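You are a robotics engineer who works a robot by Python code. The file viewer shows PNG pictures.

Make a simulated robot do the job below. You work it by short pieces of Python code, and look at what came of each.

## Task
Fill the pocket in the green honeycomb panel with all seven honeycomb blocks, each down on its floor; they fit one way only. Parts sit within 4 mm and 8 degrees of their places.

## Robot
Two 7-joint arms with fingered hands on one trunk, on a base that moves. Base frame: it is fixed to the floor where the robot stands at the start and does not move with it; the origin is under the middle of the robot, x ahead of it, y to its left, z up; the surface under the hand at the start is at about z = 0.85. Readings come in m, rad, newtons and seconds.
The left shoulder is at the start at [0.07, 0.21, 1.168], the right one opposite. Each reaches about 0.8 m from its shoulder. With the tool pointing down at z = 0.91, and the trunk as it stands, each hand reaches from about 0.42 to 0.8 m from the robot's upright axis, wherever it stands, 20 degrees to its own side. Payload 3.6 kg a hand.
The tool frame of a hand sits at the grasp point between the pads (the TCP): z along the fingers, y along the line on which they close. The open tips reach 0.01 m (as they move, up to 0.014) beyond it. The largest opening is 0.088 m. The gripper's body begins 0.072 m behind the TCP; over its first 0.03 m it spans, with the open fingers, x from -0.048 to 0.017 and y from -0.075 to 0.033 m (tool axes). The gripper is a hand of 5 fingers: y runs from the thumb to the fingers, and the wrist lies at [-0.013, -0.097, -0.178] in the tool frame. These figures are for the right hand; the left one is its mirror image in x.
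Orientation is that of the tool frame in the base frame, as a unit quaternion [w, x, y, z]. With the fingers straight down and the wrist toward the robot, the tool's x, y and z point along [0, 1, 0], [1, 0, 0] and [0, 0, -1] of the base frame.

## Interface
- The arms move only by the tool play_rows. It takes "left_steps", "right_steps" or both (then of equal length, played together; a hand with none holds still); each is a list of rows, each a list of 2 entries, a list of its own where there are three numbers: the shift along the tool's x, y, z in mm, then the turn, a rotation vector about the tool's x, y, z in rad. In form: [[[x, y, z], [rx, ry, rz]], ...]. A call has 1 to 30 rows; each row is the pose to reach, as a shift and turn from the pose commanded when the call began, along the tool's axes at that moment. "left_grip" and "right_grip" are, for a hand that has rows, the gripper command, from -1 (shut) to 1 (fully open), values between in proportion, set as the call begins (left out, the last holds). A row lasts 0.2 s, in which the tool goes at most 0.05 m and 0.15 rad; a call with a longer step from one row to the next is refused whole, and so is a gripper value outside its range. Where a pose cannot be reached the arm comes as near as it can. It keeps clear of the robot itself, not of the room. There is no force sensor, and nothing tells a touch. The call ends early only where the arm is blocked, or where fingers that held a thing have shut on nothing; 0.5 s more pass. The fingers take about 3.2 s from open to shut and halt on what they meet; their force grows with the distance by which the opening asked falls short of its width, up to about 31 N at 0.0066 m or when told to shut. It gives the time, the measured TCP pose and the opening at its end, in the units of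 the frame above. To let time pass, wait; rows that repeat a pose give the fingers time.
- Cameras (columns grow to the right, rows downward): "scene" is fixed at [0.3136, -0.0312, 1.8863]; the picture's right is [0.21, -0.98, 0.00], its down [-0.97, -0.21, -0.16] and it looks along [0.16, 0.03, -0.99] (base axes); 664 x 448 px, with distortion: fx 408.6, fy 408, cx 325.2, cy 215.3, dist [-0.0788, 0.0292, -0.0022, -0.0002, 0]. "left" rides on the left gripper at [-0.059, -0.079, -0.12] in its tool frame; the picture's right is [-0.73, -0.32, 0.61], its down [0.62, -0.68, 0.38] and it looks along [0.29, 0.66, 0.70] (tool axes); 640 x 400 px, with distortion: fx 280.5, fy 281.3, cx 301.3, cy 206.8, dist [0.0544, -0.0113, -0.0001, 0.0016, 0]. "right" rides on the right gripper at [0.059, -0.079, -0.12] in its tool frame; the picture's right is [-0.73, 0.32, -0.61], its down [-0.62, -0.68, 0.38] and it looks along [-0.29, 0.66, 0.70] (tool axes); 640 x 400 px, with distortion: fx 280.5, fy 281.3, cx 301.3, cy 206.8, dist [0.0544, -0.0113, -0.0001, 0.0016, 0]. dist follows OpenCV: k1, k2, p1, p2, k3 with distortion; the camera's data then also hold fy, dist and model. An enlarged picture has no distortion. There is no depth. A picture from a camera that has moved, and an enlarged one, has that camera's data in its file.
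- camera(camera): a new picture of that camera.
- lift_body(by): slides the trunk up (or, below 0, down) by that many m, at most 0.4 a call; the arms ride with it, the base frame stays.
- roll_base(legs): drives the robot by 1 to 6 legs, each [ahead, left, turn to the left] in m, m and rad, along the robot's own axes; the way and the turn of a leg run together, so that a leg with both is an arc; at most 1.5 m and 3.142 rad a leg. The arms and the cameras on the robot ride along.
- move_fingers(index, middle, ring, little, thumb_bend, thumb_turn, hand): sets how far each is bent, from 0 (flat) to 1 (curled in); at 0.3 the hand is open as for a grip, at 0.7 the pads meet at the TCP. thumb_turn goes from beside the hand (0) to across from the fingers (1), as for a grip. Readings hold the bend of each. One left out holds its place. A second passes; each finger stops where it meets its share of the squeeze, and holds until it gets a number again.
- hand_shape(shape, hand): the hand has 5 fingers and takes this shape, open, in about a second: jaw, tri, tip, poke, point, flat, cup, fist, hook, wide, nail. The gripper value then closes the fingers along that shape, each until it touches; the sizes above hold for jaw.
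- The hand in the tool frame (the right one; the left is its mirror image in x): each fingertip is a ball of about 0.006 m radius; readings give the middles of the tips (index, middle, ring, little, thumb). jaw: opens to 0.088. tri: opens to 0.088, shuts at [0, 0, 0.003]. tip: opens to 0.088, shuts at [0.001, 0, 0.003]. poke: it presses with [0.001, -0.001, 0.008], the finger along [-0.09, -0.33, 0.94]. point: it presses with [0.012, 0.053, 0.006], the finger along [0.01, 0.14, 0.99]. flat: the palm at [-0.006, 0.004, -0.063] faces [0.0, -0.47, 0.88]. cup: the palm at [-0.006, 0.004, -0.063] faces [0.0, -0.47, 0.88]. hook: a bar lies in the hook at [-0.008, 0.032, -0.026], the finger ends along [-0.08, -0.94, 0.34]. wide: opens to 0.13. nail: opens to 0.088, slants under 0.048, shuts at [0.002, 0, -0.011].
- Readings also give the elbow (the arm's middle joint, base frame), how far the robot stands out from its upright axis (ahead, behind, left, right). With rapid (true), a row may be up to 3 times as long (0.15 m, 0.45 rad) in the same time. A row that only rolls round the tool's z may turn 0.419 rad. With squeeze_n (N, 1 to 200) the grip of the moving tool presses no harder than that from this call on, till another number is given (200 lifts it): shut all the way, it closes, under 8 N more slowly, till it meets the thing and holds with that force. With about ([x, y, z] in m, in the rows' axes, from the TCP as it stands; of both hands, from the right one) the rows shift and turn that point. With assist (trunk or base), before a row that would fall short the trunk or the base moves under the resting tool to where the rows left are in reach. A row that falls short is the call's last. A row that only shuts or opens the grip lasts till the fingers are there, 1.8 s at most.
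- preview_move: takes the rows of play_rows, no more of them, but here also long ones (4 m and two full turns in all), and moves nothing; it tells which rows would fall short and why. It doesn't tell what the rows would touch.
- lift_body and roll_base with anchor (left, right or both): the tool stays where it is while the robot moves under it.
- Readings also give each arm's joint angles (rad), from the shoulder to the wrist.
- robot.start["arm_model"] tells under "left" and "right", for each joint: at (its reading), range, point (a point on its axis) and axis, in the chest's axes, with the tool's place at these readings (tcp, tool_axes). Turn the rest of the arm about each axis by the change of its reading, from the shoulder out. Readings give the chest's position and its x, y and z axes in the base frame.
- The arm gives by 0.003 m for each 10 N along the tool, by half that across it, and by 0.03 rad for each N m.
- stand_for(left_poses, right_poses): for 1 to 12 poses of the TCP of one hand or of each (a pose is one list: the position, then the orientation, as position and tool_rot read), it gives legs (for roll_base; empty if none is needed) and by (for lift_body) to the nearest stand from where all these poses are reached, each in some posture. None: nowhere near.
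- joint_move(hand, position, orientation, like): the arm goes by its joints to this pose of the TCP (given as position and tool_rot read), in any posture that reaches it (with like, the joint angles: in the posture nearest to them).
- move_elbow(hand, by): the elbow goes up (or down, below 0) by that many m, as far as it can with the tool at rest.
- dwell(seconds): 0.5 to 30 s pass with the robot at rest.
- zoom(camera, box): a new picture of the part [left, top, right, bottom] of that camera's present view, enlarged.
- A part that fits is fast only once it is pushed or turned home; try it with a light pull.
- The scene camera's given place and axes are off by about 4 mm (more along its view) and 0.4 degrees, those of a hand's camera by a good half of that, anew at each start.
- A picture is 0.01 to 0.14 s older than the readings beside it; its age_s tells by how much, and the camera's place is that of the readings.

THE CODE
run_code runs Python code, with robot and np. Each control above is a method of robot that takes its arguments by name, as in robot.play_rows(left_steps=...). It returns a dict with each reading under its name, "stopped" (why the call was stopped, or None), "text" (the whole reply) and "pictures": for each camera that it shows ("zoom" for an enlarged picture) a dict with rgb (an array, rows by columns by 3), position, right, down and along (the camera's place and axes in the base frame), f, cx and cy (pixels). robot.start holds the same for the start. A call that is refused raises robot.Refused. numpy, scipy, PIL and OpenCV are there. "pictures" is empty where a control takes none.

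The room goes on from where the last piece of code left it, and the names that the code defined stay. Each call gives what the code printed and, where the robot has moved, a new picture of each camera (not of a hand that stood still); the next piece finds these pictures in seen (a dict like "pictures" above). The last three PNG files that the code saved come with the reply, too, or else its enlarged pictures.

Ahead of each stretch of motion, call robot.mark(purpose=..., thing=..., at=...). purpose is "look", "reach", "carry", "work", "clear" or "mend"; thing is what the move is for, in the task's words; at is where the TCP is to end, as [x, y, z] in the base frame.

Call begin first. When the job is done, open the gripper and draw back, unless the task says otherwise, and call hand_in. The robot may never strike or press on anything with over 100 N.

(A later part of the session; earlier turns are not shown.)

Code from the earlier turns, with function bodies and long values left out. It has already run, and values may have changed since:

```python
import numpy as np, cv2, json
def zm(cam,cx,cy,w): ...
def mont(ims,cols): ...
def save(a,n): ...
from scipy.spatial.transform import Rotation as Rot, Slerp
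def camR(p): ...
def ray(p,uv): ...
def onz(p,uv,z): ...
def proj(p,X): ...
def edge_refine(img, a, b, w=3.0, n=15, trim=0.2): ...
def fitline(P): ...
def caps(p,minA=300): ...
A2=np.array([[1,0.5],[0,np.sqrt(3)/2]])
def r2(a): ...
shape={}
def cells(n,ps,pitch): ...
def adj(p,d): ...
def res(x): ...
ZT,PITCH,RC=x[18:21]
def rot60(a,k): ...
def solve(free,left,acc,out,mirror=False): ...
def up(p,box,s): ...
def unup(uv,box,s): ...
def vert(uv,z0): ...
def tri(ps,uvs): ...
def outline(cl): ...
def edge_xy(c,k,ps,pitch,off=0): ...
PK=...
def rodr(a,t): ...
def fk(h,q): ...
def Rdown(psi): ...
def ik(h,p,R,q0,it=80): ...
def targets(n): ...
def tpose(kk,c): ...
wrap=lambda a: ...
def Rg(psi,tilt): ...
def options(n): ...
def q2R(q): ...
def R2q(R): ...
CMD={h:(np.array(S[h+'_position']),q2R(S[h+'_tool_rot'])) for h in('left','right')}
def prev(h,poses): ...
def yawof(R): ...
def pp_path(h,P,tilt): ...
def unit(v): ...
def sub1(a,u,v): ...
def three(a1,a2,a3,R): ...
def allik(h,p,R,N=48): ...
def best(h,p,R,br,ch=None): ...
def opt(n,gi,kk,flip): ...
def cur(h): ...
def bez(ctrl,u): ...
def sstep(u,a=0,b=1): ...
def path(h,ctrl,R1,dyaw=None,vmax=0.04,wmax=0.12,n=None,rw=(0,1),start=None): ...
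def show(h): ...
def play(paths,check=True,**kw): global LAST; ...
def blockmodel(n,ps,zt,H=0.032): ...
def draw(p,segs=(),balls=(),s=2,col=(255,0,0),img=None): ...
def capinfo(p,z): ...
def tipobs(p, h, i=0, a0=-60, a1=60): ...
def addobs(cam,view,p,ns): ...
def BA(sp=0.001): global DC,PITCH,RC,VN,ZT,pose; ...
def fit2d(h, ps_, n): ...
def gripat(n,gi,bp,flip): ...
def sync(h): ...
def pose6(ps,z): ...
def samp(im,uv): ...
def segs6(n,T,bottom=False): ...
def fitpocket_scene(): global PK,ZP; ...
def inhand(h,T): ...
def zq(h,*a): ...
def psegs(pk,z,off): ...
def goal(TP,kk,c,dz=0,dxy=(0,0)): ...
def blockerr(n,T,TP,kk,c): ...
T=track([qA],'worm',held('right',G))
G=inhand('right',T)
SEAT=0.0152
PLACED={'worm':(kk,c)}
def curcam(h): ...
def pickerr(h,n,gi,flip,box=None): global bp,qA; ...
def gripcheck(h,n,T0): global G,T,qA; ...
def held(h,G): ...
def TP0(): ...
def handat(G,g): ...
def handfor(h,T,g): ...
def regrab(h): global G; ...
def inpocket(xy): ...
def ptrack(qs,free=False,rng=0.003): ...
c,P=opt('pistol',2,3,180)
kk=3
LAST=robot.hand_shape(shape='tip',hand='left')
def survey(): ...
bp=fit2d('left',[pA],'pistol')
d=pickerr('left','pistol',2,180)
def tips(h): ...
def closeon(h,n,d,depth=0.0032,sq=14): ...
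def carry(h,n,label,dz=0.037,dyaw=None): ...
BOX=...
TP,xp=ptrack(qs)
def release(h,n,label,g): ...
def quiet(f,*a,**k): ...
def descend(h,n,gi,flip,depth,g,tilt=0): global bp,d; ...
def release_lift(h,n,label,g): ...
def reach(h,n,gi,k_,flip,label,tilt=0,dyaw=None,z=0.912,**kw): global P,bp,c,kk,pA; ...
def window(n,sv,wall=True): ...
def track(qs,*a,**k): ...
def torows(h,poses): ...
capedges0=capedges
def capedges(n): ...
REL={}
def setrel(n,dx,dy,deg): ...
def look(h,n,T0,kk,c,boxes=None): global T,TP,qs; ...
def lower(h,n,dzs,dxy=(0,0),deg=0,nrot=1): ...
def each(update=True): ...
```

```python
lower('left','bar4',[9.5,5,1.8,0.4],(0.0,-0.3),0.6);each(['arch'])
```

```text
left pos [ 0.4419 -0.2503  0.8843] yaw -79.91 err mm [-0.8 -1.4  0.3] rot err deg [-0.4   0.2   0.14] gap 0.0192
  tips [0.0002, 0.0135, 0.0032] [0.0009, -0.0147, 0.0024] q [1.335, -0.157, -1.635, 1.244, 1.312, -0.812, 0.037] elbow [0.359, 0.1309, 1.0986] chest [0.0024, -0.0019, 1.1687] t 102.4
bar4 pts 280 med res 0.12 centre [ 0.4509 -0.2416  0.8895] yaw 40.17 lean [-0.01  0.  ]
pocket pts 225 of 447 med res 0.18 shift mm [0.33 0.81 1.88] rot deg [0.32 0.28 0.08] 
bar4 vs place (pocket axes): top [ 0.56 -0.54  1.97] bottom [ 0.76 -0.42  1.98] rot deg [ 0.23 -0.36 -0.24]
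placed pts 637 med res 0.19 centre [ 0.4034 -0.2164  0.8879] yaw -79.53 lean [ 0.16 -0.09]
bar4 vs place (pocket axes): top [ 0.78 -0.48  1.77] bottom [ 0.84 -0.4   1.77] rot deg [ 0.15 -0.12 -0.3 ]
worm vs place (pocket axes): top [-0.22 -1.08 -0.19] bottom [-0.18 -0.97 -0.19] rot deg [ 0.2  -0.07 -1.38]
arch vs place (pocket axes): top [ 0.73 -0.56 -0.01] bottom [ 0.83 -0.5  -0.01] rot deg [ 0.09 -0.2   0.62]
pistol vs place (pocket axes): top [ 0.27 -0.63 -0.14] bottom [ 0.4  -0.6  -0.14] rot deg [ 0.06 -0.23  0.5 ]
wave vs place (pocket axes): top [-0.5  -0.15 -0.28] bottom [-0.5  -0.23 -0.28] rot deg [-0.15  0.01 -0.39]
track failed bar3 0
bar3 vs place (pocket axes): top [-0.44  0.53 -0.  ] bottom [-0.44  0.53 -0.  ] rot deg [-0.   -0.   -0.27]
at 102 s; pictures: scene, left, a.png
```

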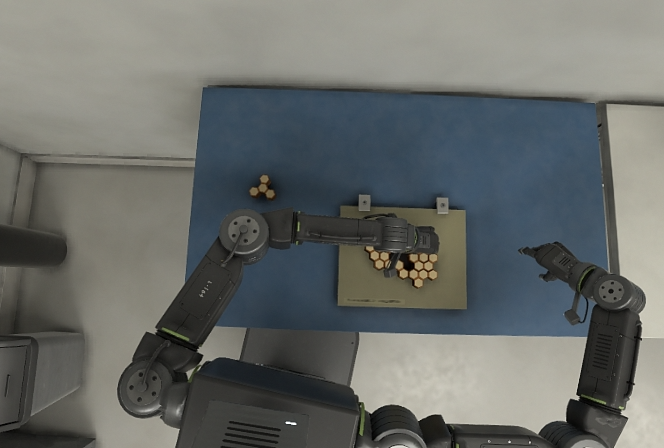

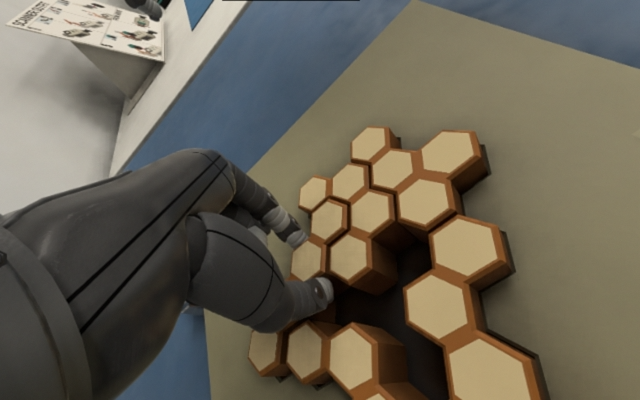

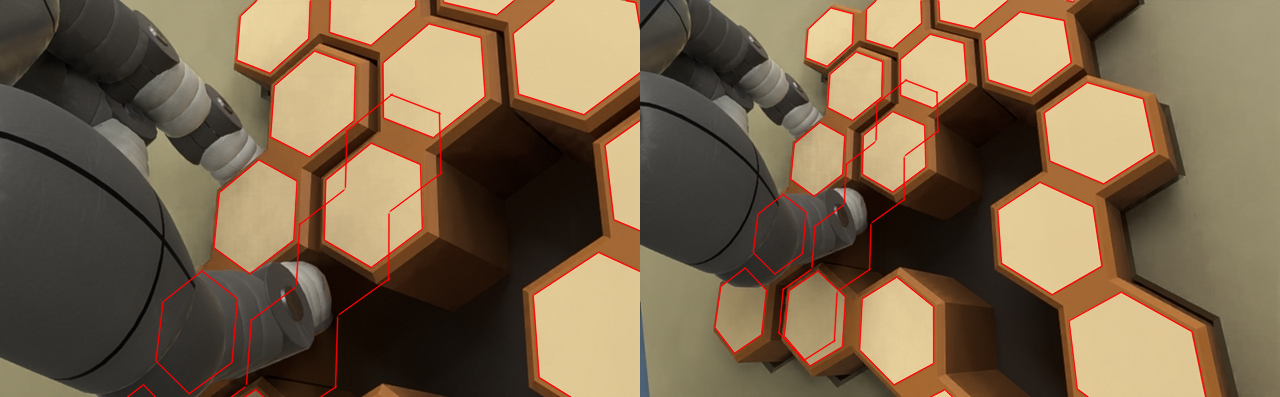

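```python
h='left';p,R=CMD[h];robot.mark(purpose='clear',thing='straight four-cell honeycomb block',at=[float(p[0]),float(p[1]),float(p[2]+0.027)])
play({h:[(p+[0,0,z/1000],R) for z in(-1.2,-1.2,-1.2,-1.2,2,13,27)]},left_grip=-0.28);look(h,'bar4',T,kk,c);PLACED['bar4']=(kk,c)
assert abs((TP[1].T@(T[0]-TP[0]))[2]-SEAT)<0.0025
reach('left','prop',1,1,180,'three-armed honeycomb block',left_grip=0.42)
sv=survey();W=window('prop',sv)
```

```text
left pos [ 0.4419 -0.2491  0.9109] yaw -80.02 err mm [-0.8 -0.2 -0.1] rot err deg [0.17 0.24 0.04] gap 0.032
  tips [0.0, 0.0214, 0.0028] [0.0006, -0.0235, 0.002] q [1.379, -0.154, -1.6, 1.272, 1.335, -0.867, 0.051] elbow [0.3616, 0.1357, 1.1126] chest [0.0023, -0.0018, 1.1686] t 104.3
bar4 pts 292 med res 0.12 centre [ 0.4499 -0.2414  0.8869] yaw 40.01 lean [-0.08  0.14]
pocket pts 283 of 585 med res 0.22 shift mm [-0.72  1.1   1.42] rot deg [-0.   -0.05 -0.03] 
bar4 vs place (pocket axes): top [ 0.71 -0.38 -0.5 ] bottom [ 0.79 -0.37 -0.5 ] rot deg [ 0.01 -0.14 -0.29]
placed pts 725 med res 0.21 centre [ 0.4023 -0.2162  0.887 ] yaw -79.59 lean [ 0.14 -0.23]
bar4 vs place (pocket axes): top [ 0.8  -0.4   0.14] bottom [ 1.02 -0.32  0.14] rot deg [ 0.15 -0.4  -0.4 ]
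13 [[  0.4438  -0.2416   0.9218 -78.2062]
 [  0.4473  -0.217    0.9324 -76.046 ]
 [  0.453   -0.1775   0.9408 -73.8396]
 [  0.4995   0.1438   0.9344 -60.1704]
 [  0.503    0.1682   0.9233 -57.9908]
 [  0.504    0.1749   0.912  -56.2199]]
left pos [0.5042 0.1753 0.9118] yaw -56.17 err mm [ 0.2  0.4 -0.2] rot err deg [-0.22 -0.07  0.05] gap 0.0611
  tips [0.0, 0.037, 0.003] [-0.0009, -0.038, 0.0023] q [1.363, 1.045, -1.553, 1.885, 1.532, -0.805, -0.185] elbow [0.2436, 0.4616, 1.1304] chest [0.0029, -0.001, 1.1669] t 107.5
prop 4 caps; shift [ 0.45 -0.05  0.03 -0.62] rms 0.16290320518510443
worm vs place (pocket axes): top [-0.38 -1.16  0.  ] bottom [-0.38 -1.16  0.  ] rot deg [ 0.   -0.   -1.31]
arch vs place (pocket axes): top [ 0.34 -0.51  0.  ] bottom [ 0.34 -0.51  0.  ] rot deg [-0.   -0.    0.75]
pistol vs place (pocket axes): top [ 0.15 -0.61  0.  ] bottom [ 0.15 -0.61  0.  ] rot deg [-0.  -0.   0.6]
wave vs place (pocket axes): top [-0.61 -0.22  0.  ] bottom [-0.61 -0.22  0.  ] rot deg [-0.   -0.   -0.32]
bar3 vs place (pocket axes): top [-0.44  0.53  0.  ] bottom [-0.44  0.53  0.  ] rot deg [-0.    0.   -0.27]
bar4 vs place (pocket axes): top [ 0.59 -0.34  0.  ] bottom [ 0.59 -0.34  0.  ] rot deg [ 0.   -0.   -0.32]
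prop best dx,dy,deg,gap [-0.38 -1.11 -0.48  0.33] {'wave': 0.33, 'arch': 0.72, 'bar4': 1.72, 'worm': 0.33, 'pistol': 0.86}
at 107 s; pictures: scene, left, a.png, b.png
```

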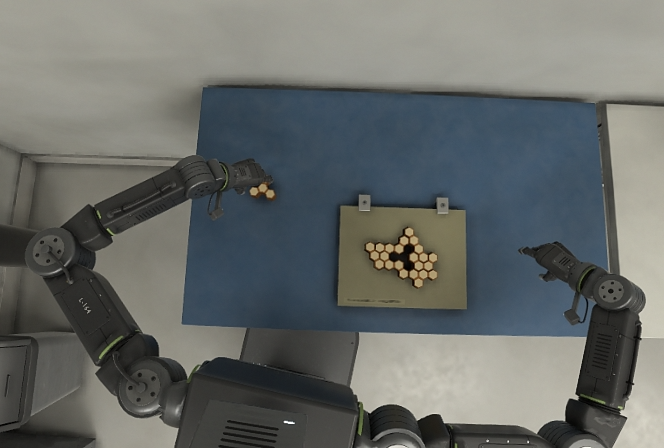

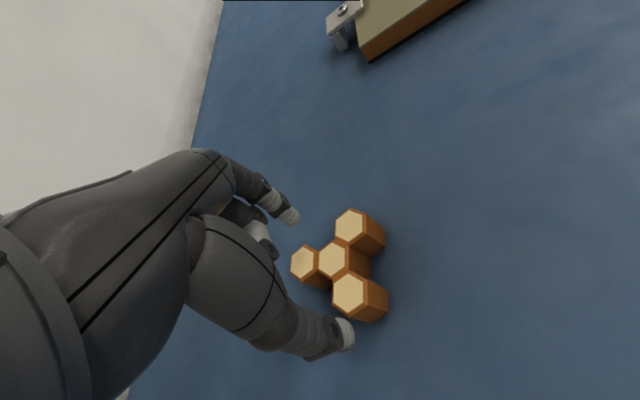

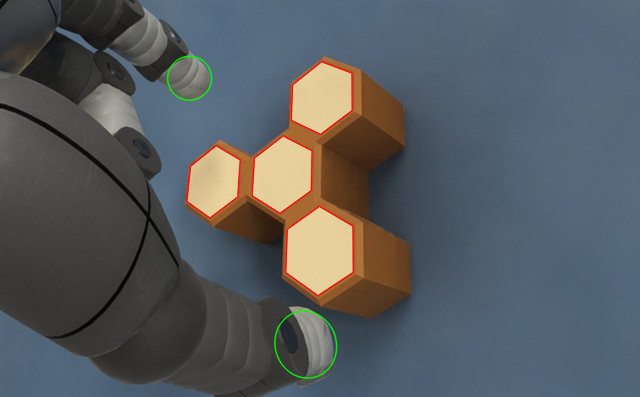

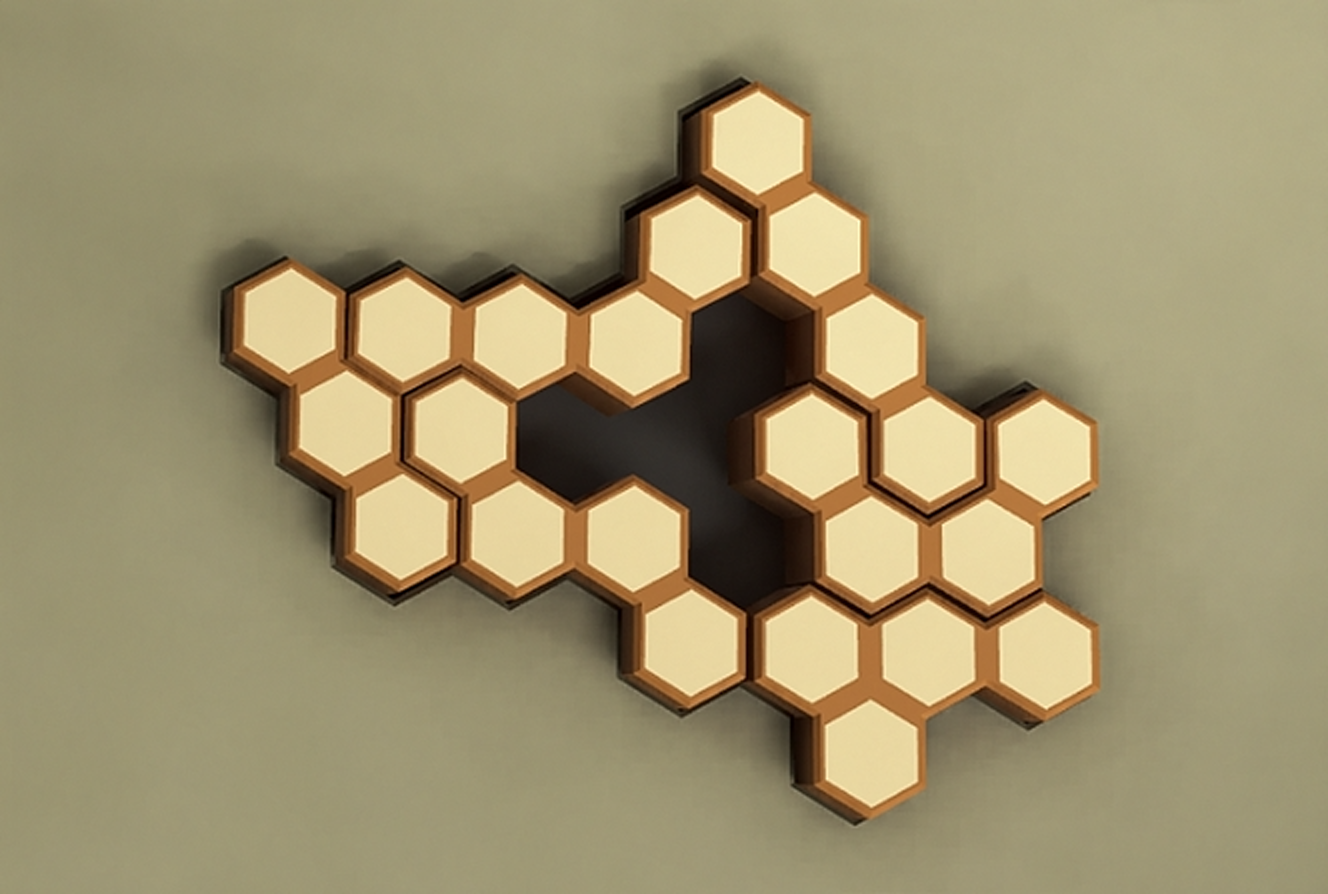

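```python
t_,R_=TP0();t_=t_-[0,0,0.0007]
REL={m:(R_.T@(v[0]-t_),R_.T@v[1]) for m,v in sv.items()}
descend('left','prop',1,180,0.0027,None)
```

```text
prop 4 caps; shift [ 0.45 -0.05  0.03 -0.62] rms 0.16290320518510443
offset [ 0.0001  0.0005 -0.    ]
left pos [0.5042 0.1727 0.878 ] yaw -56.17 err mm [ 0.7 -0.8 -1. ] rot err deg [-0.08 -0.14  0.02] gap 0.0611
  tips [0.0, 0.037, 0.003] [-0.0009, -0.038, 0.0023] q [1.295, 1.023, -1.574, 1.852, 1.482, -0.74, -0.194] elbow [0.2485, 0.4572, 1.1169] chest [0.003, -0.001, 1.1669] t 108.7
prop pts 168 med res 0.09 centre [0.5094 0.1652 0.8821] yaw 3.80 lean [ 0. -0.]
grip point (top) from TCP, hand-yaw axes mm [ 0.35 -0.93 -3.43] yaw err -0.06206613848022885
at 109 s; pictures: scene, left, a.png
```

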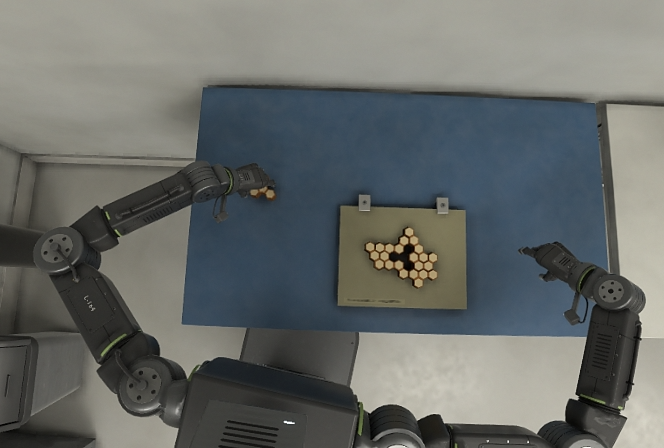

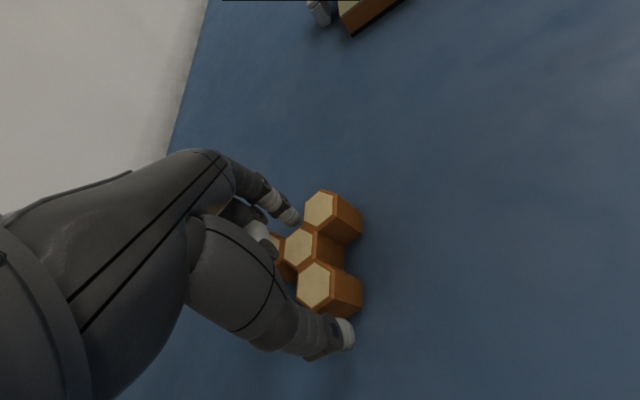

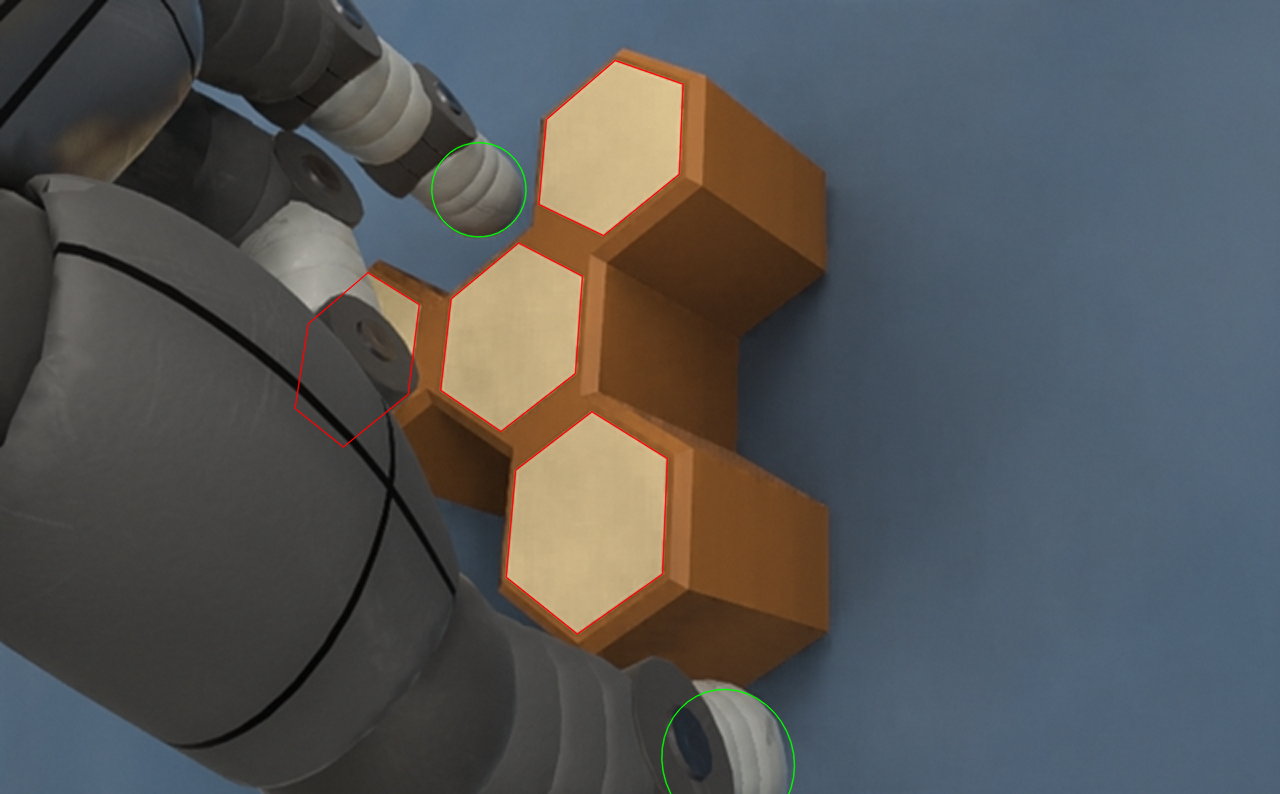

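```python
closeon('left','prop',d,0.0023)
assert 0.035<LAST['left_finger_gap']<0.05 and T[1][2,2]>0.998 and abs(wrap(np.arctan2(T[1][1,0],T[1][0,0])-bp[2]))<0.06
carry('left','prop','three-armed honeycomb block',dz=0.037)
```

```text
left pos [0.5044 0.174  0.8801] yaw -56.17 err mm [0.8 0.1 0. ] rot err deg [-0.11 -0.03  0.02] gap 0.0403
  tips [0.0001, 0.0257, 0.0029] [0.0, -0.0284, 0.0021] q [1.297, 1.026, -1.573, 1.855, 1.484, -0.744, -0.195] elbow [0.2466, 0.4585, 1.1162] chest [0.003, -0.001, 1.1669] t 110.1
prop pts 164 med res 0.09 centre [0.5095 0.165  0.8827] yaw 4.11 lean [-0.12 -0.08]
TCP in block [-6.2 10.  -2.2] tips [array([  6.6, -12.3,  -5. ]), array([-20.3,  34.7,  -4.4])]
14 [[  0.5035   0.1738   0.8925 -56.1919]
 [  0.5022   0.168    0.9163 -56.3991]
 [  0.4952   0.139    0.9374 -58.6177]
 [  0.4868   0.104    0.9465 -61.1401]
 [  0.4262  -0.1486   0.9529 -77.1064]
 [  0.4176  -0.1841   0.9463 -79.231 ]
 [  0.4128  -0.2042   0.9336 -79.9016]
 [  0.4123  -0.2063   0.9215 -79.9016]]
left pos [ 0.4117 -0.2038  0.9213] yaw -79.56 err mm [-0.6  2.5 -0.2] rot err deg [-0.06  0.3   0.34] gap 0.0393
  tips [0.0001, 0.0257, 0.0029] [-0.0007, -0.0281, 0.0021] q [1.414, 0.019, -1.62, 1.571, 1.286, -0.876, 0.22] elbow [0.3714, 0.1863, 1.1183] chest [0.0027, -0.002, 1.1681] t 113.5
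prop pts 339 med res 0.09 centre [ 0.4132 -0.2155  0.9231] yaw -18.74 lean [1.01 0.14]
pocket pts 313 of 636 med res 0.17 shift mm [-0.45  0.02  0.35] rot deg [-0.12 -0.1  -0.06] 
prop vs place (pocket axes): top [-2.27 -0.7  36.83] bottom [-2.36 -1.3  36.83] rot deg [-1.1   0.19  1.  ]
placed pts 760 med res 0.11 centre [ 0.4109 -0.2216  0.886 ] yaw -79.71 lean [0.04 0.03]
prop vs place (pocket axes): top [-2.44 -0.81 37.2 ] bottom [-2.48 -1.34 37.2 ] rot deg [-0.97  0.07  0.98]
at 113 s; pictures: scene, left, a.png
```

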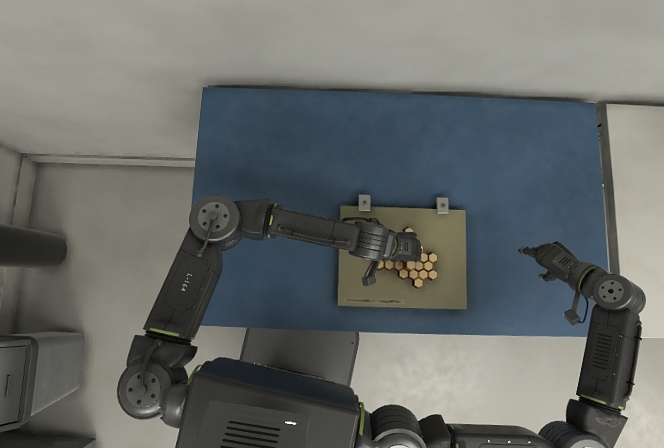

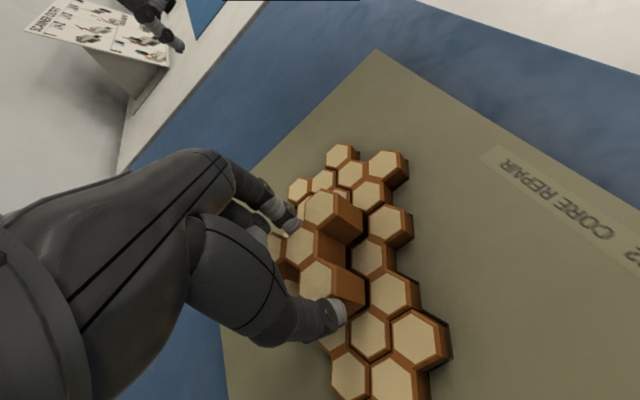

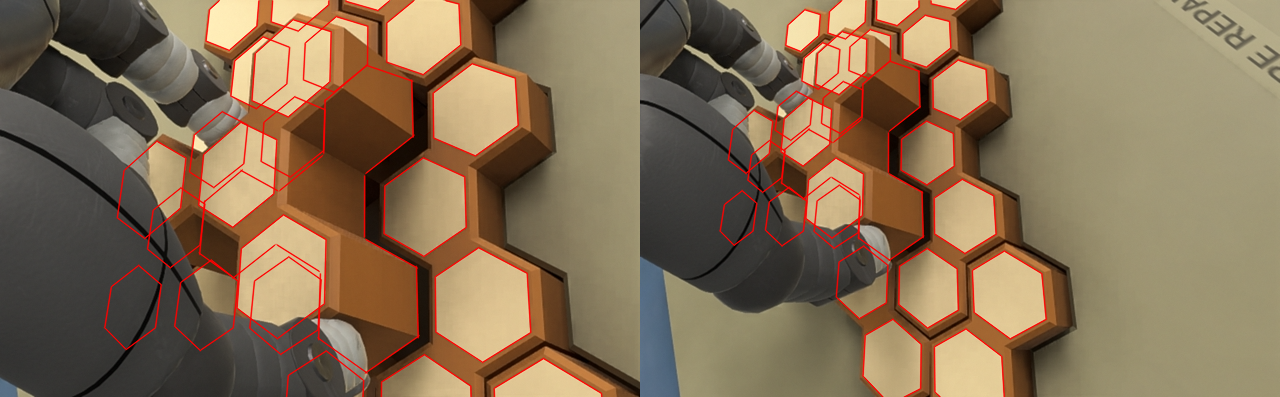

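```python
print(curcam('left')[0]-CMD['left'][0])
lower('left','prop',[35,33],(-1.2,-1.15),-0.35)
```

```text
[-0.0012  0.0026 -0.0005]
left pos [ 0.4118 -0.2072  0.9169] yaw -81.17 err mm [-0.7  0.3 -0.4] rot err deg [0.03 0.36 0.07] gap 0.0389
  tips [0.0001, 0.0257, 0.0029] [-0.0003, -0.0286, 0.0026] q [1.408, 0.009, -1.625, 1.557, 1.286, -0.871, 0.185] elbow [0.373, 0.1865, 1.1183] chest [0.0028, -0.0023, 1.1681] t 114.2
prop pts 346 med res 0.09 centre [ 0.4133 -0.2171  0.9194] yaw -21.86 lean [-0.67 -0.01]
pocket pts 295 of 596 med res 0.17 shift mm [-0.72  0.93  0.58] rot deg [ 0.38 -0.02  0.07] 
prop vs place (pocket axes): top [-0.17 -0.77 32.81] bottom [ 0.08 -0.46 32.81] rot deg [ 0.58 -0.46 -2.25]
placed pts 730 med res 0.12 centre [ 0.4106 -0.2208  0.8863] yaw -79.71 lean [ 0.02 -0.01]
prop vs place (pocket axes): top [-0.07 -0.81 33.06] bottom [-0.   -0.44 33.06] rot deg [ 0.68 -0.11 -2.15]
at 114 s; pictures: scene, left, a.png
```

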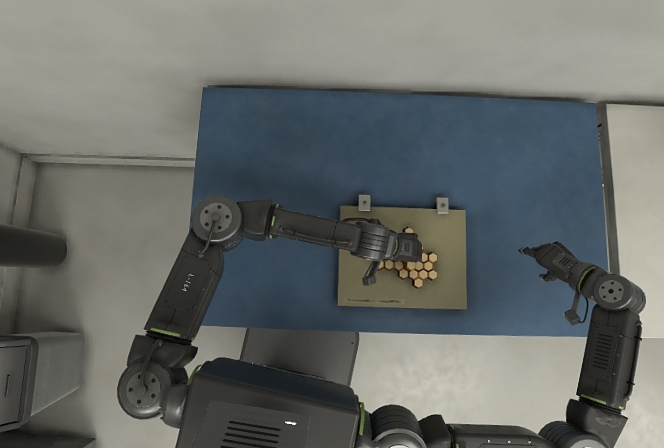

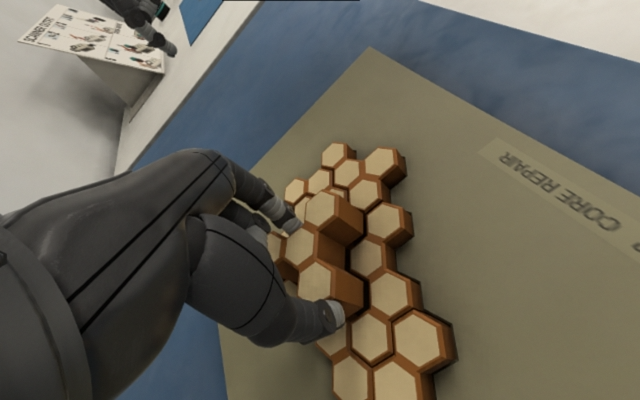

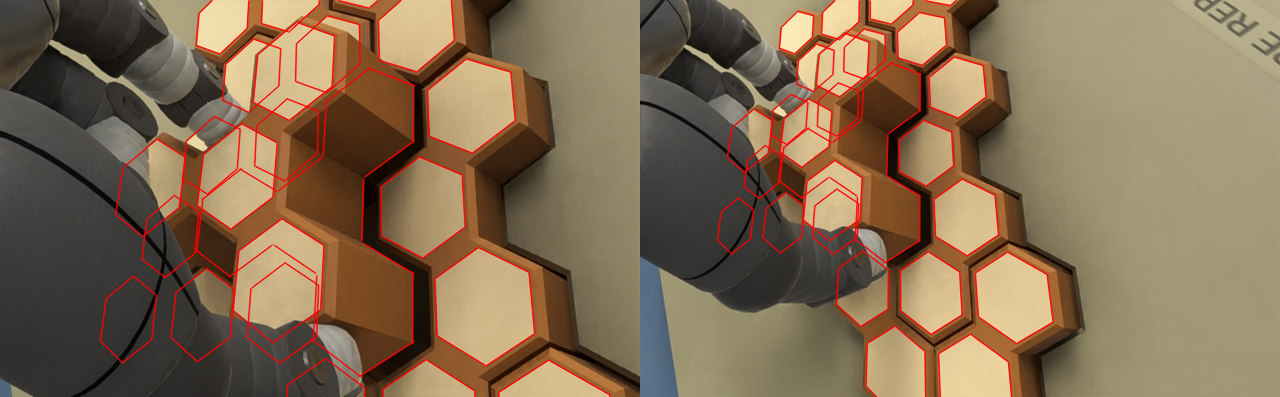

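```python
lower('left','prop',[32.3,31,29,26.5],(-0.25,-0.95),-0.9);each([])
```

```text
left pos [ 0.4116 -0.208   0.91  ] yaw -80.24 err mm [-0.4 -0.6 -0.7] rot err deg [-0.11  0.01 -0.26] gap 0.0388
  tips [0.0001, 0.0257, 0.0029] [-0.0012, -0.0278, 0.0022] q [1.396, 0.005, -1.632, 1.553, 1.269, -0.866, 0.209] elbow [0.3683, 0.1849, 1.114] chest [0.0028, -0.0022, 1.1681] t 115.4
prop pts 345 med res 0.10 centre [ 0.413  -0.2179  0.9132] yaw -19.63 lean [-1.18 -0.11]
pocket pts 279 of 551 med res 0.14 shift mm [0.15 1.14 0.72] rot deg [-0.08 -0.01  0.09] 
prop vs place (pocket axes): top [ 0.92 -2.14 26.49] bottom [ 0.94 -1.5  26.5 ] rot deg [ 1.19 -0.02 -0.05]
placed pts 711 med res 0.55 centre [ 0.4109 -0.2204  0.8875] yaw -79.08 lean [-0.11 -0.87]
prop vs place (pocket axes): top [ 0.58 -1.4  25.61] bottom [ 1.1  -0.91 25.62] rot deg [ 0.91 -0.94 -0.54]
worm vs place (pocket axes): top [ 0.05 -0.26 -1.47] bottom [ 0.56 -0.46 -1.46] rot deg [-0.34 -0.95 -1.66]
arch vs place (pocket axes): top [ 0.01 -0.67  0.35] bottom [ 0.23 -0.86  0.35] rot deg [-0.36 -0.41  0.39]
pistol vs place (pocket axes): top [ 0.07 -0.48 -0.07] bottom [ 0.56 -0.61 -0.07] rot deg [-0.24 -0.91 -0.36]
wave vs place (pocket axes): top [ 0.06  0.02 -1.38] bottom [ 0.52 -0.24 -1.37] rot deg [-0.49 -0.86 -0.69]
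bar3 vs place (pocket axes): top [-0.27  1.77 -2.29] bottom [ 0.04  1.57 -2.28] rot deg [-0.35 -0.56 -0.71]
bar4 vs place (pocket axes): top [ 13.01   1.7  -10.67] bottom [11.16 -9.28 -8.6 ] rot deg [-21.19  -1.02 -24.42]
at 115 s; pictures: scene, left, a.png
```

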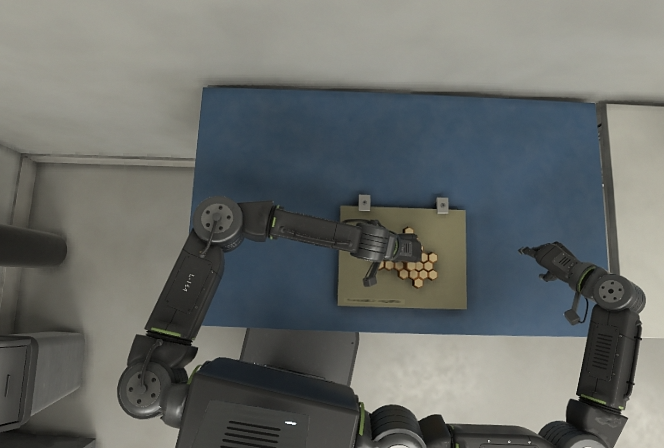

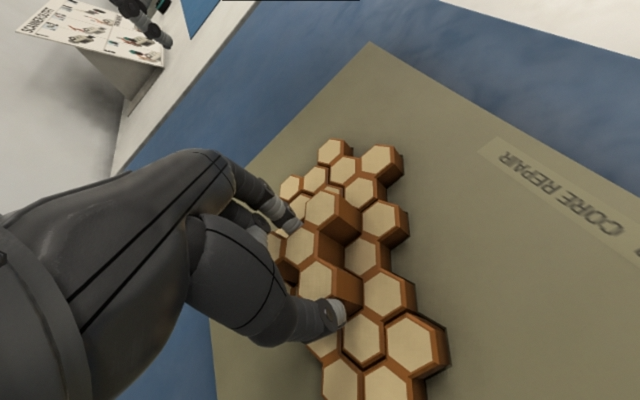

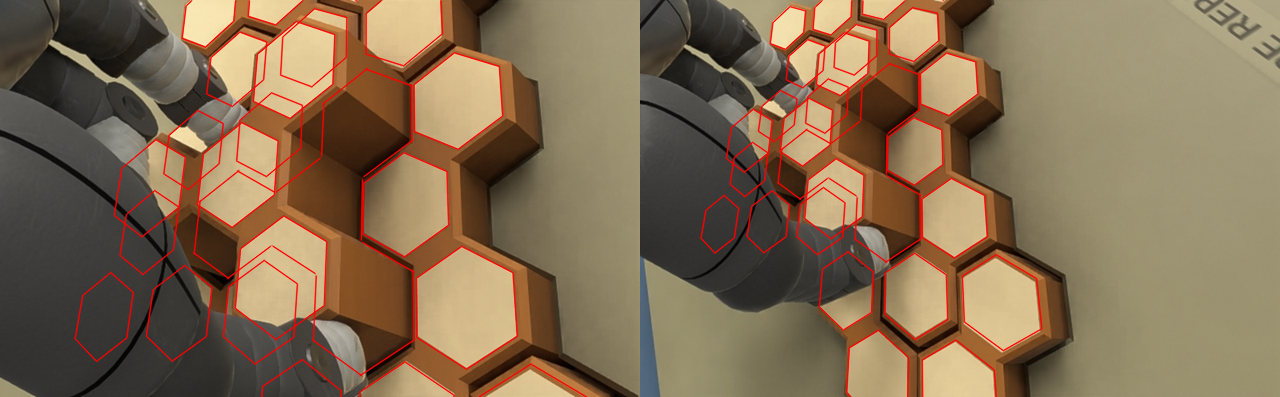

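```python
def look(h,n,T0,kk,c,boxes=None):
    global T,TP,qs
    qs=[zq(h,*b) for b in (boxes or BOX[h])]
    T=track([qs[0],qs[1]],n,T0,ws=(14,7,4,3,3));TP,xp=ptrack(qs);blockerr(n,T,TP,kk,c)
    save(mont([draw(q,segs6(n,T),tips(h),s=1) for q in qs[:2]],2),'a.png')
TP,xp=ptrack(qs)
lower('left','prop',[23.5,19,15,12.8],(0.35,-1.0),-0.2);each([])
for c_,_ in tips('left'): print('tip centre over neighbours, mm',((TP[1].T@(c_-TP[0]))[2]-SEAT)*1000)
```

```text
pocket pts 279 of 551 med res 0.14 shift mm [0.15 1.14 0.72] rot deg [-0.08 -0.01  0.09] 
left pos [ 0.4129 -0.2069  0.8973] yaw -80.13 err mm [-0.1 -0.2  0.2] rot err deg [0.09 0.1  0.01] gap 0.0388
  tips [0.0001, 0.0257, 0.0029] [-0.0015, -0.0282, 0.003] q [1.367, 0.005, -1.639, 1.522, 1.279, -0.848, 0.176] elbow [0.3696, 0.1847, 1.1052] chest [0.0028, -0.0022, 1.1681] t 116.6
prop pts 332 med res 0.09 centre [ 0.4155 -0.2169  0.899 ] yaw -19.44 lean [1.52 0.22]
pocket pts 246 of 463 med res 0.14 shift mm [ 0.56  1.37 -0.37] rot deg [-0.14  0.56 -0.05] 
prop vs place (pocket axes): top [ 0.5  -0.19 13.37] bottom [ 0.45 -0.71 13.37] rot deg [-0.96  0.1   0.29]
worm vs place (pocket axes): top [-0.25 -1.01  0.72] bottom [-0.21 -0.68  0.72] rot deg [ 0.6  -0.07 -0.8 ]
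arch vs place (pocket axes): top [ 0.11 -0.89  0.57] bottom [-0.07 -0.46  0.58] rot deg [0.79 0.32 1.12]
pistol vs place (pocket axes): top [ 0.37 -0.78 -0.13] bottom [ 0.32 -0.46 -0.13] rot deg [0.59 0.09 0.11]
wave vs place (pocket axes): top [ 0.11 -0.97  0.13] bottom [ 0.07 -0.69  0.13] rot deg [ 0.51  0.08 -0.09]
bar3 vs place (pocket axes): top [-0.45  0.3   0.38] bottom [-0.77  0.63  0.38] rot deg [ 0.61  0.58 -0.11]
bar4 vs place (pocket axes): top [ 1.71 -0.04  0.1 ] bottom [2.25 0.9  0.12] rot deg [ 1.73 -0.99 -0.41]
tip centre over neighbours, mm 8.41016023982427
tip centre over neighbours, mm 8.276356169156466
at 117 s; pictures: scene, left, a.png
```

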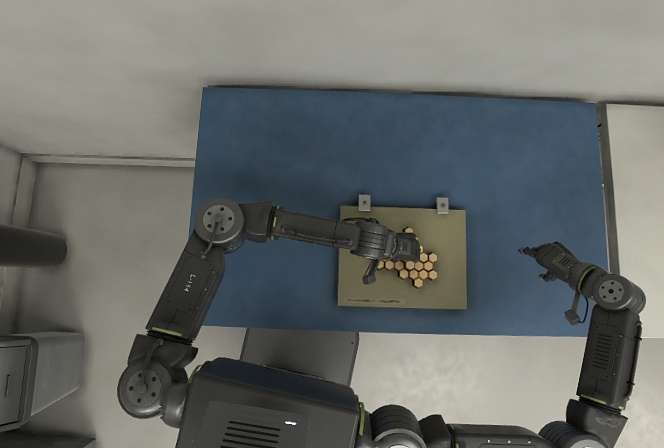

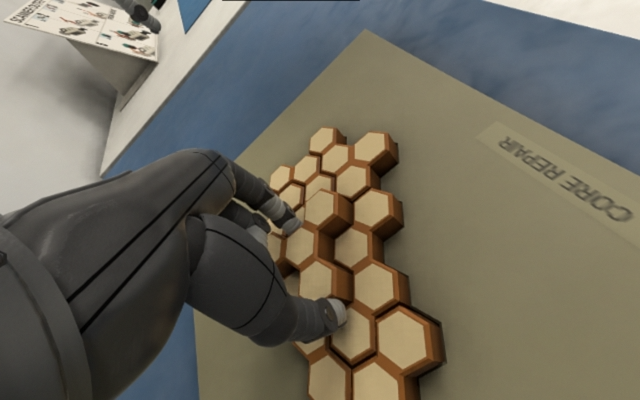

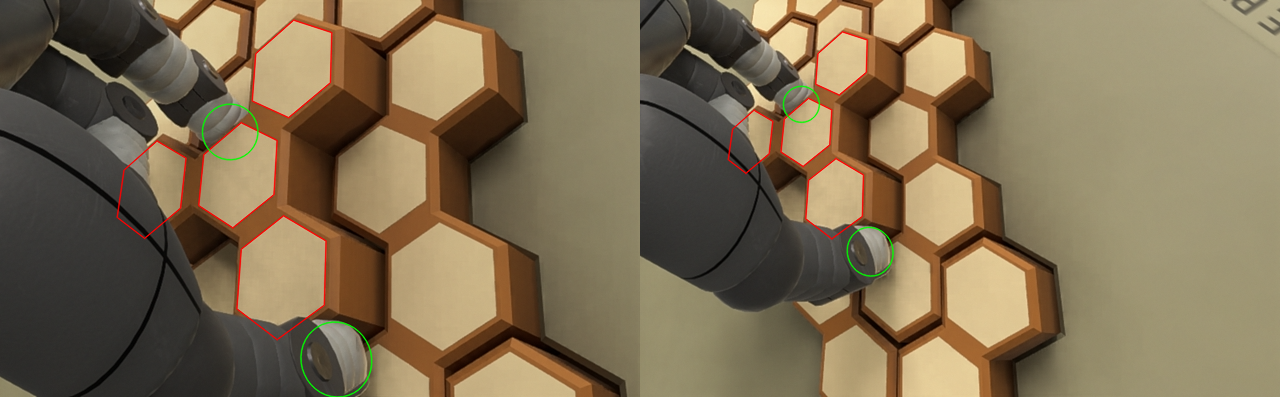

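```python
h='left';p,R=CMD[h];robot.mark(purpose='clear',thing='three-armed honeycomb block',at=[float(p[0]),float(p[1]),float(p[2]+0.02)])
play({h:[(p+[0,0,z/1000],R) for z in(-0.8,-0.8,-0.8,-0.8,2,10,20)]},left_grip=0.3);PLACED['prop']=(kk,c)
look(h,'prop',goal(TP,kk,c,0,(0.0004,-0.0007)),kk,c);each([])
```

```text
left pos [ 0.4123 -0.2067  0.9178] yaw -80.13 err mm [-0.7 -0.   0.7] rot err deg [0.09 0.1  0.01] gap 0.0573
  tips [-0.0002, 0.0352, 0.0024] [-0.0013, -0.0355, 0.0034] q [1.398, 0.009, -1.609, 1.543, 1.306, -0.881, 0.183] elbow [0.3732, 0.185, 1.1131] chest [0.0027, -0.0022, 1.1681] t 119.4
prop pts 420 med res 0.12 centre [ 0.4145 -0.215   0.8871] yaw -20.04 lean [0.03 0.03]
pocket pts 285 of 598 med res 0.19 shift mm [-0.55  1.75  1.59] rot deg [ 0.18 -0.38  0.06] 
prop vs place (pocket axes): top [-1.01  0.55 -0.49] bottom [-0.94  0.32 -0.49] rot deg [-0.44 -0.14 -0.43]
worm vs place (pocket axes): top [-0.57 -0.28 -0.73] bottom [-0.52 -0.57 -0.73] rot deg [-0.53 -0.1  -0.47]
arch vs place (pocket axes): top [ 0.52 -0.56 -0.2 ] bottom [ 0.54 -0.81 -0.2 ] rot deg [-0.47 -0.04  0.45]
pistol vs place (pocket axes): top [ 0.33 -0.68  0.05] bottom [ 0.35 -0.9   0.05] rot deg [-0.41 -0.03 -0.02]
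wave vs place (pocket axes): top [-0.77  0.04 -0.41] bottom [-0.74 -0.29 -0.41] rot deg [-0.61 -0.04  0.21]
bar3 vs place (pocket axes): top [-0.34  0.67 -0.69] bottom [-0.54  0.41 -0.69] rot deg [-0.49  0.36 -0.28]
bar4 vs place (pocket axes): top [ 0.78 -0.31 -0.62] bottom [ 1.36 -0.17 -0.61] rot deg [ 0.27 -1.08 -0.26]
at 119 s; pictures: scene, left, a.png
```

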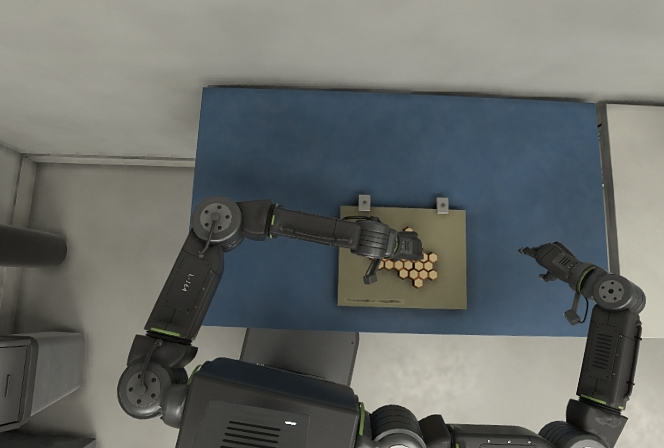

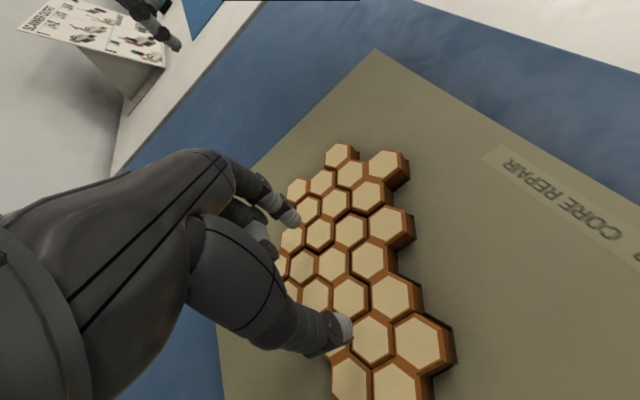

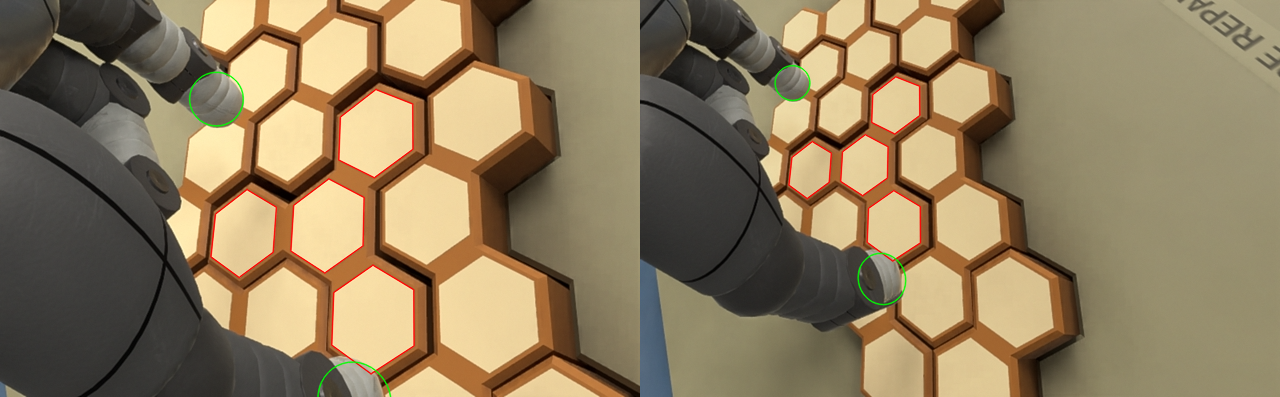

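```python
p0=CMD['left'][0];pe=np.array([0.46,0.05,1.0])
robot.mark(purpose='clear',thing='green honeycomb panel',at=pe.tolist())
pl=path('left',[p0+[0,0,0.07],pe],Rdown(np.radians(-45)))
play({'left':pl,'right':[CMD['right']]*len(pl)},left_grip=1,right_grip=1)
sv=survey()
ims=[]
for h in('left','right'):
    uv=proj(robot.camera(camera=h)['pictures'][h],np.r_[PK[:2],0.886])[0];q=zq(h,*uv,260);ims.append(q['rgb'])
    t_,R_=TP0();t_=t_-[0,0,0.0007];REL={m:(R_.T@(v[0]-t_),R_.T@v[1]) for m,v in sv.items()}
    TP=track([q],'placed',(t_,R_),ws=(10,6,4,3,2))
    for m,(tm,Rm) in REL.items():
        T_=track([q],m,(TP[0]+TP[1]@tm,TP[1]@Rm),ws=(3,2),flat=2,verbose=False);cm=np.r_[(shape[m]@A2.T*PITCH).mean(0),0]
        a=TP[0]+TP[1]@(tm+Rm@cm);b=T_[0]+T_[1]@cm;v=b-q['position'];s=((a-q['position'])[:2]@v[:2])/(v[:2]@v[:2])
        print('  ',h,m,'height vs common plane mm %.2f'%(((q['position']+s*v)-a)[2]*1000))
save(mont(ims,2),'a.png')
```

```text
left pos [0.4609 0.0472 0.9994] yaw -44.82 err mm [ 0.9 -2.8 -0.6] rot err deg [ 0.04 -0.11  0.18] gap 0.0799
  tips [0.0004, 0.0473, 0.004] [-0.001, -0.0496, 0.0009] q [1.567, 0.782, -1.531, 2.142, 1.203, -1.07, 0.67] elbow [0.3083, 0.4055, 1.1679] chest [0.0028, -0.0015, 1.1674] t 121.8
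right pos [ 0.4497 -0.4904  0.9799] yaw 50.23 err mm [-0.3 -0.4 -0.1] rot err deg [-0.03  0.25  0.23] gap 0.0806
  tips [0.0005, 0.0473, 0.0031] [-0.0008, -0.05, 0.0012] q [1.782, 1.541, -1.817, 1.449, 2.143, -1.194, -1.089] elbow [0.1103, -0.5168, 1.1688] chest [0.0028, -0.0015, 1.1674] t 121.8
worm vs place (pocket axes): top [-0.67 -0.3  -0.  ] bottom [-0.67 -0.3  -0.  ] rot deg [-0.    0.   -0.38]
arch vs place (pocket axes): top [ 0.58 -0.53  0.  ] bottom [ 0.58 -0.53  0.  ] rot deg [-0.  -0.   0.5]
pistol vs place (pocket axes): top [ 0.39 -0.7   0.  ] bottom [ 0.39 -0.7   0.  ] rot deg [-0.   -0.    0.07]
wave vs place (pocket axes): top [-0.85 -0.05  0.  ] bottom [-0.85 -0.05  0.  ] rot deg [-0.   -0.    0.31]
bar3 vs place (pocket axes): top [-0.44  0.53  0.  ] bottom [-0.44  0.53  0.  ] rot deg [-0.    0.   -0.27]
bar4 vs place (pocket axes): top [ 0.6  -0.34  0.  ] bottom [ 0.6  -0.34  0.  ] rot deg [-0.    0.   -0.33]
prop vs place (pocket axes): top [-1.1   0.49  0.  ] bottom [-1.1   0.49  0.  ] rot deg [ 0.   -0.   -0.39]
placed pts 456 med res 0.11 centre [ 0.412  -0.2199  0.8859] yaw -79.66 lean [ 0.   -0.08]
   left worm height vs common plane mm -0.01
   left arch height vs common plane mm -0.01
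track failed pistol 0
   left pistol height vs common plane mm 0.00
   left wave height vs common plane mm 0.01
   left bar3 height vs common plane mm 0.03
   left bar4 height vs common plane mm -0.09
   left prop height vs common plane mm 0.01
placed pts 455 med res 0.14 centre [ 0.4104 -0.2204  0.886 ] yaw -79.62 lean [0.13 0.02]
   right worm height vs common plane mm -0.07
   right arch height vs common plane mm 0.07
   right pistol height vs common plane mm 0.01
   right wave height vs common plane mm -0.03
track failed bar3 0
   right bar3 height vs common plane mm 0.00
   right bar4 height vs common plane mm -0.00
   right prop height vs common plane mm -0.03
at 123 s; pictures: scene, right, left, b.png, a.png
```

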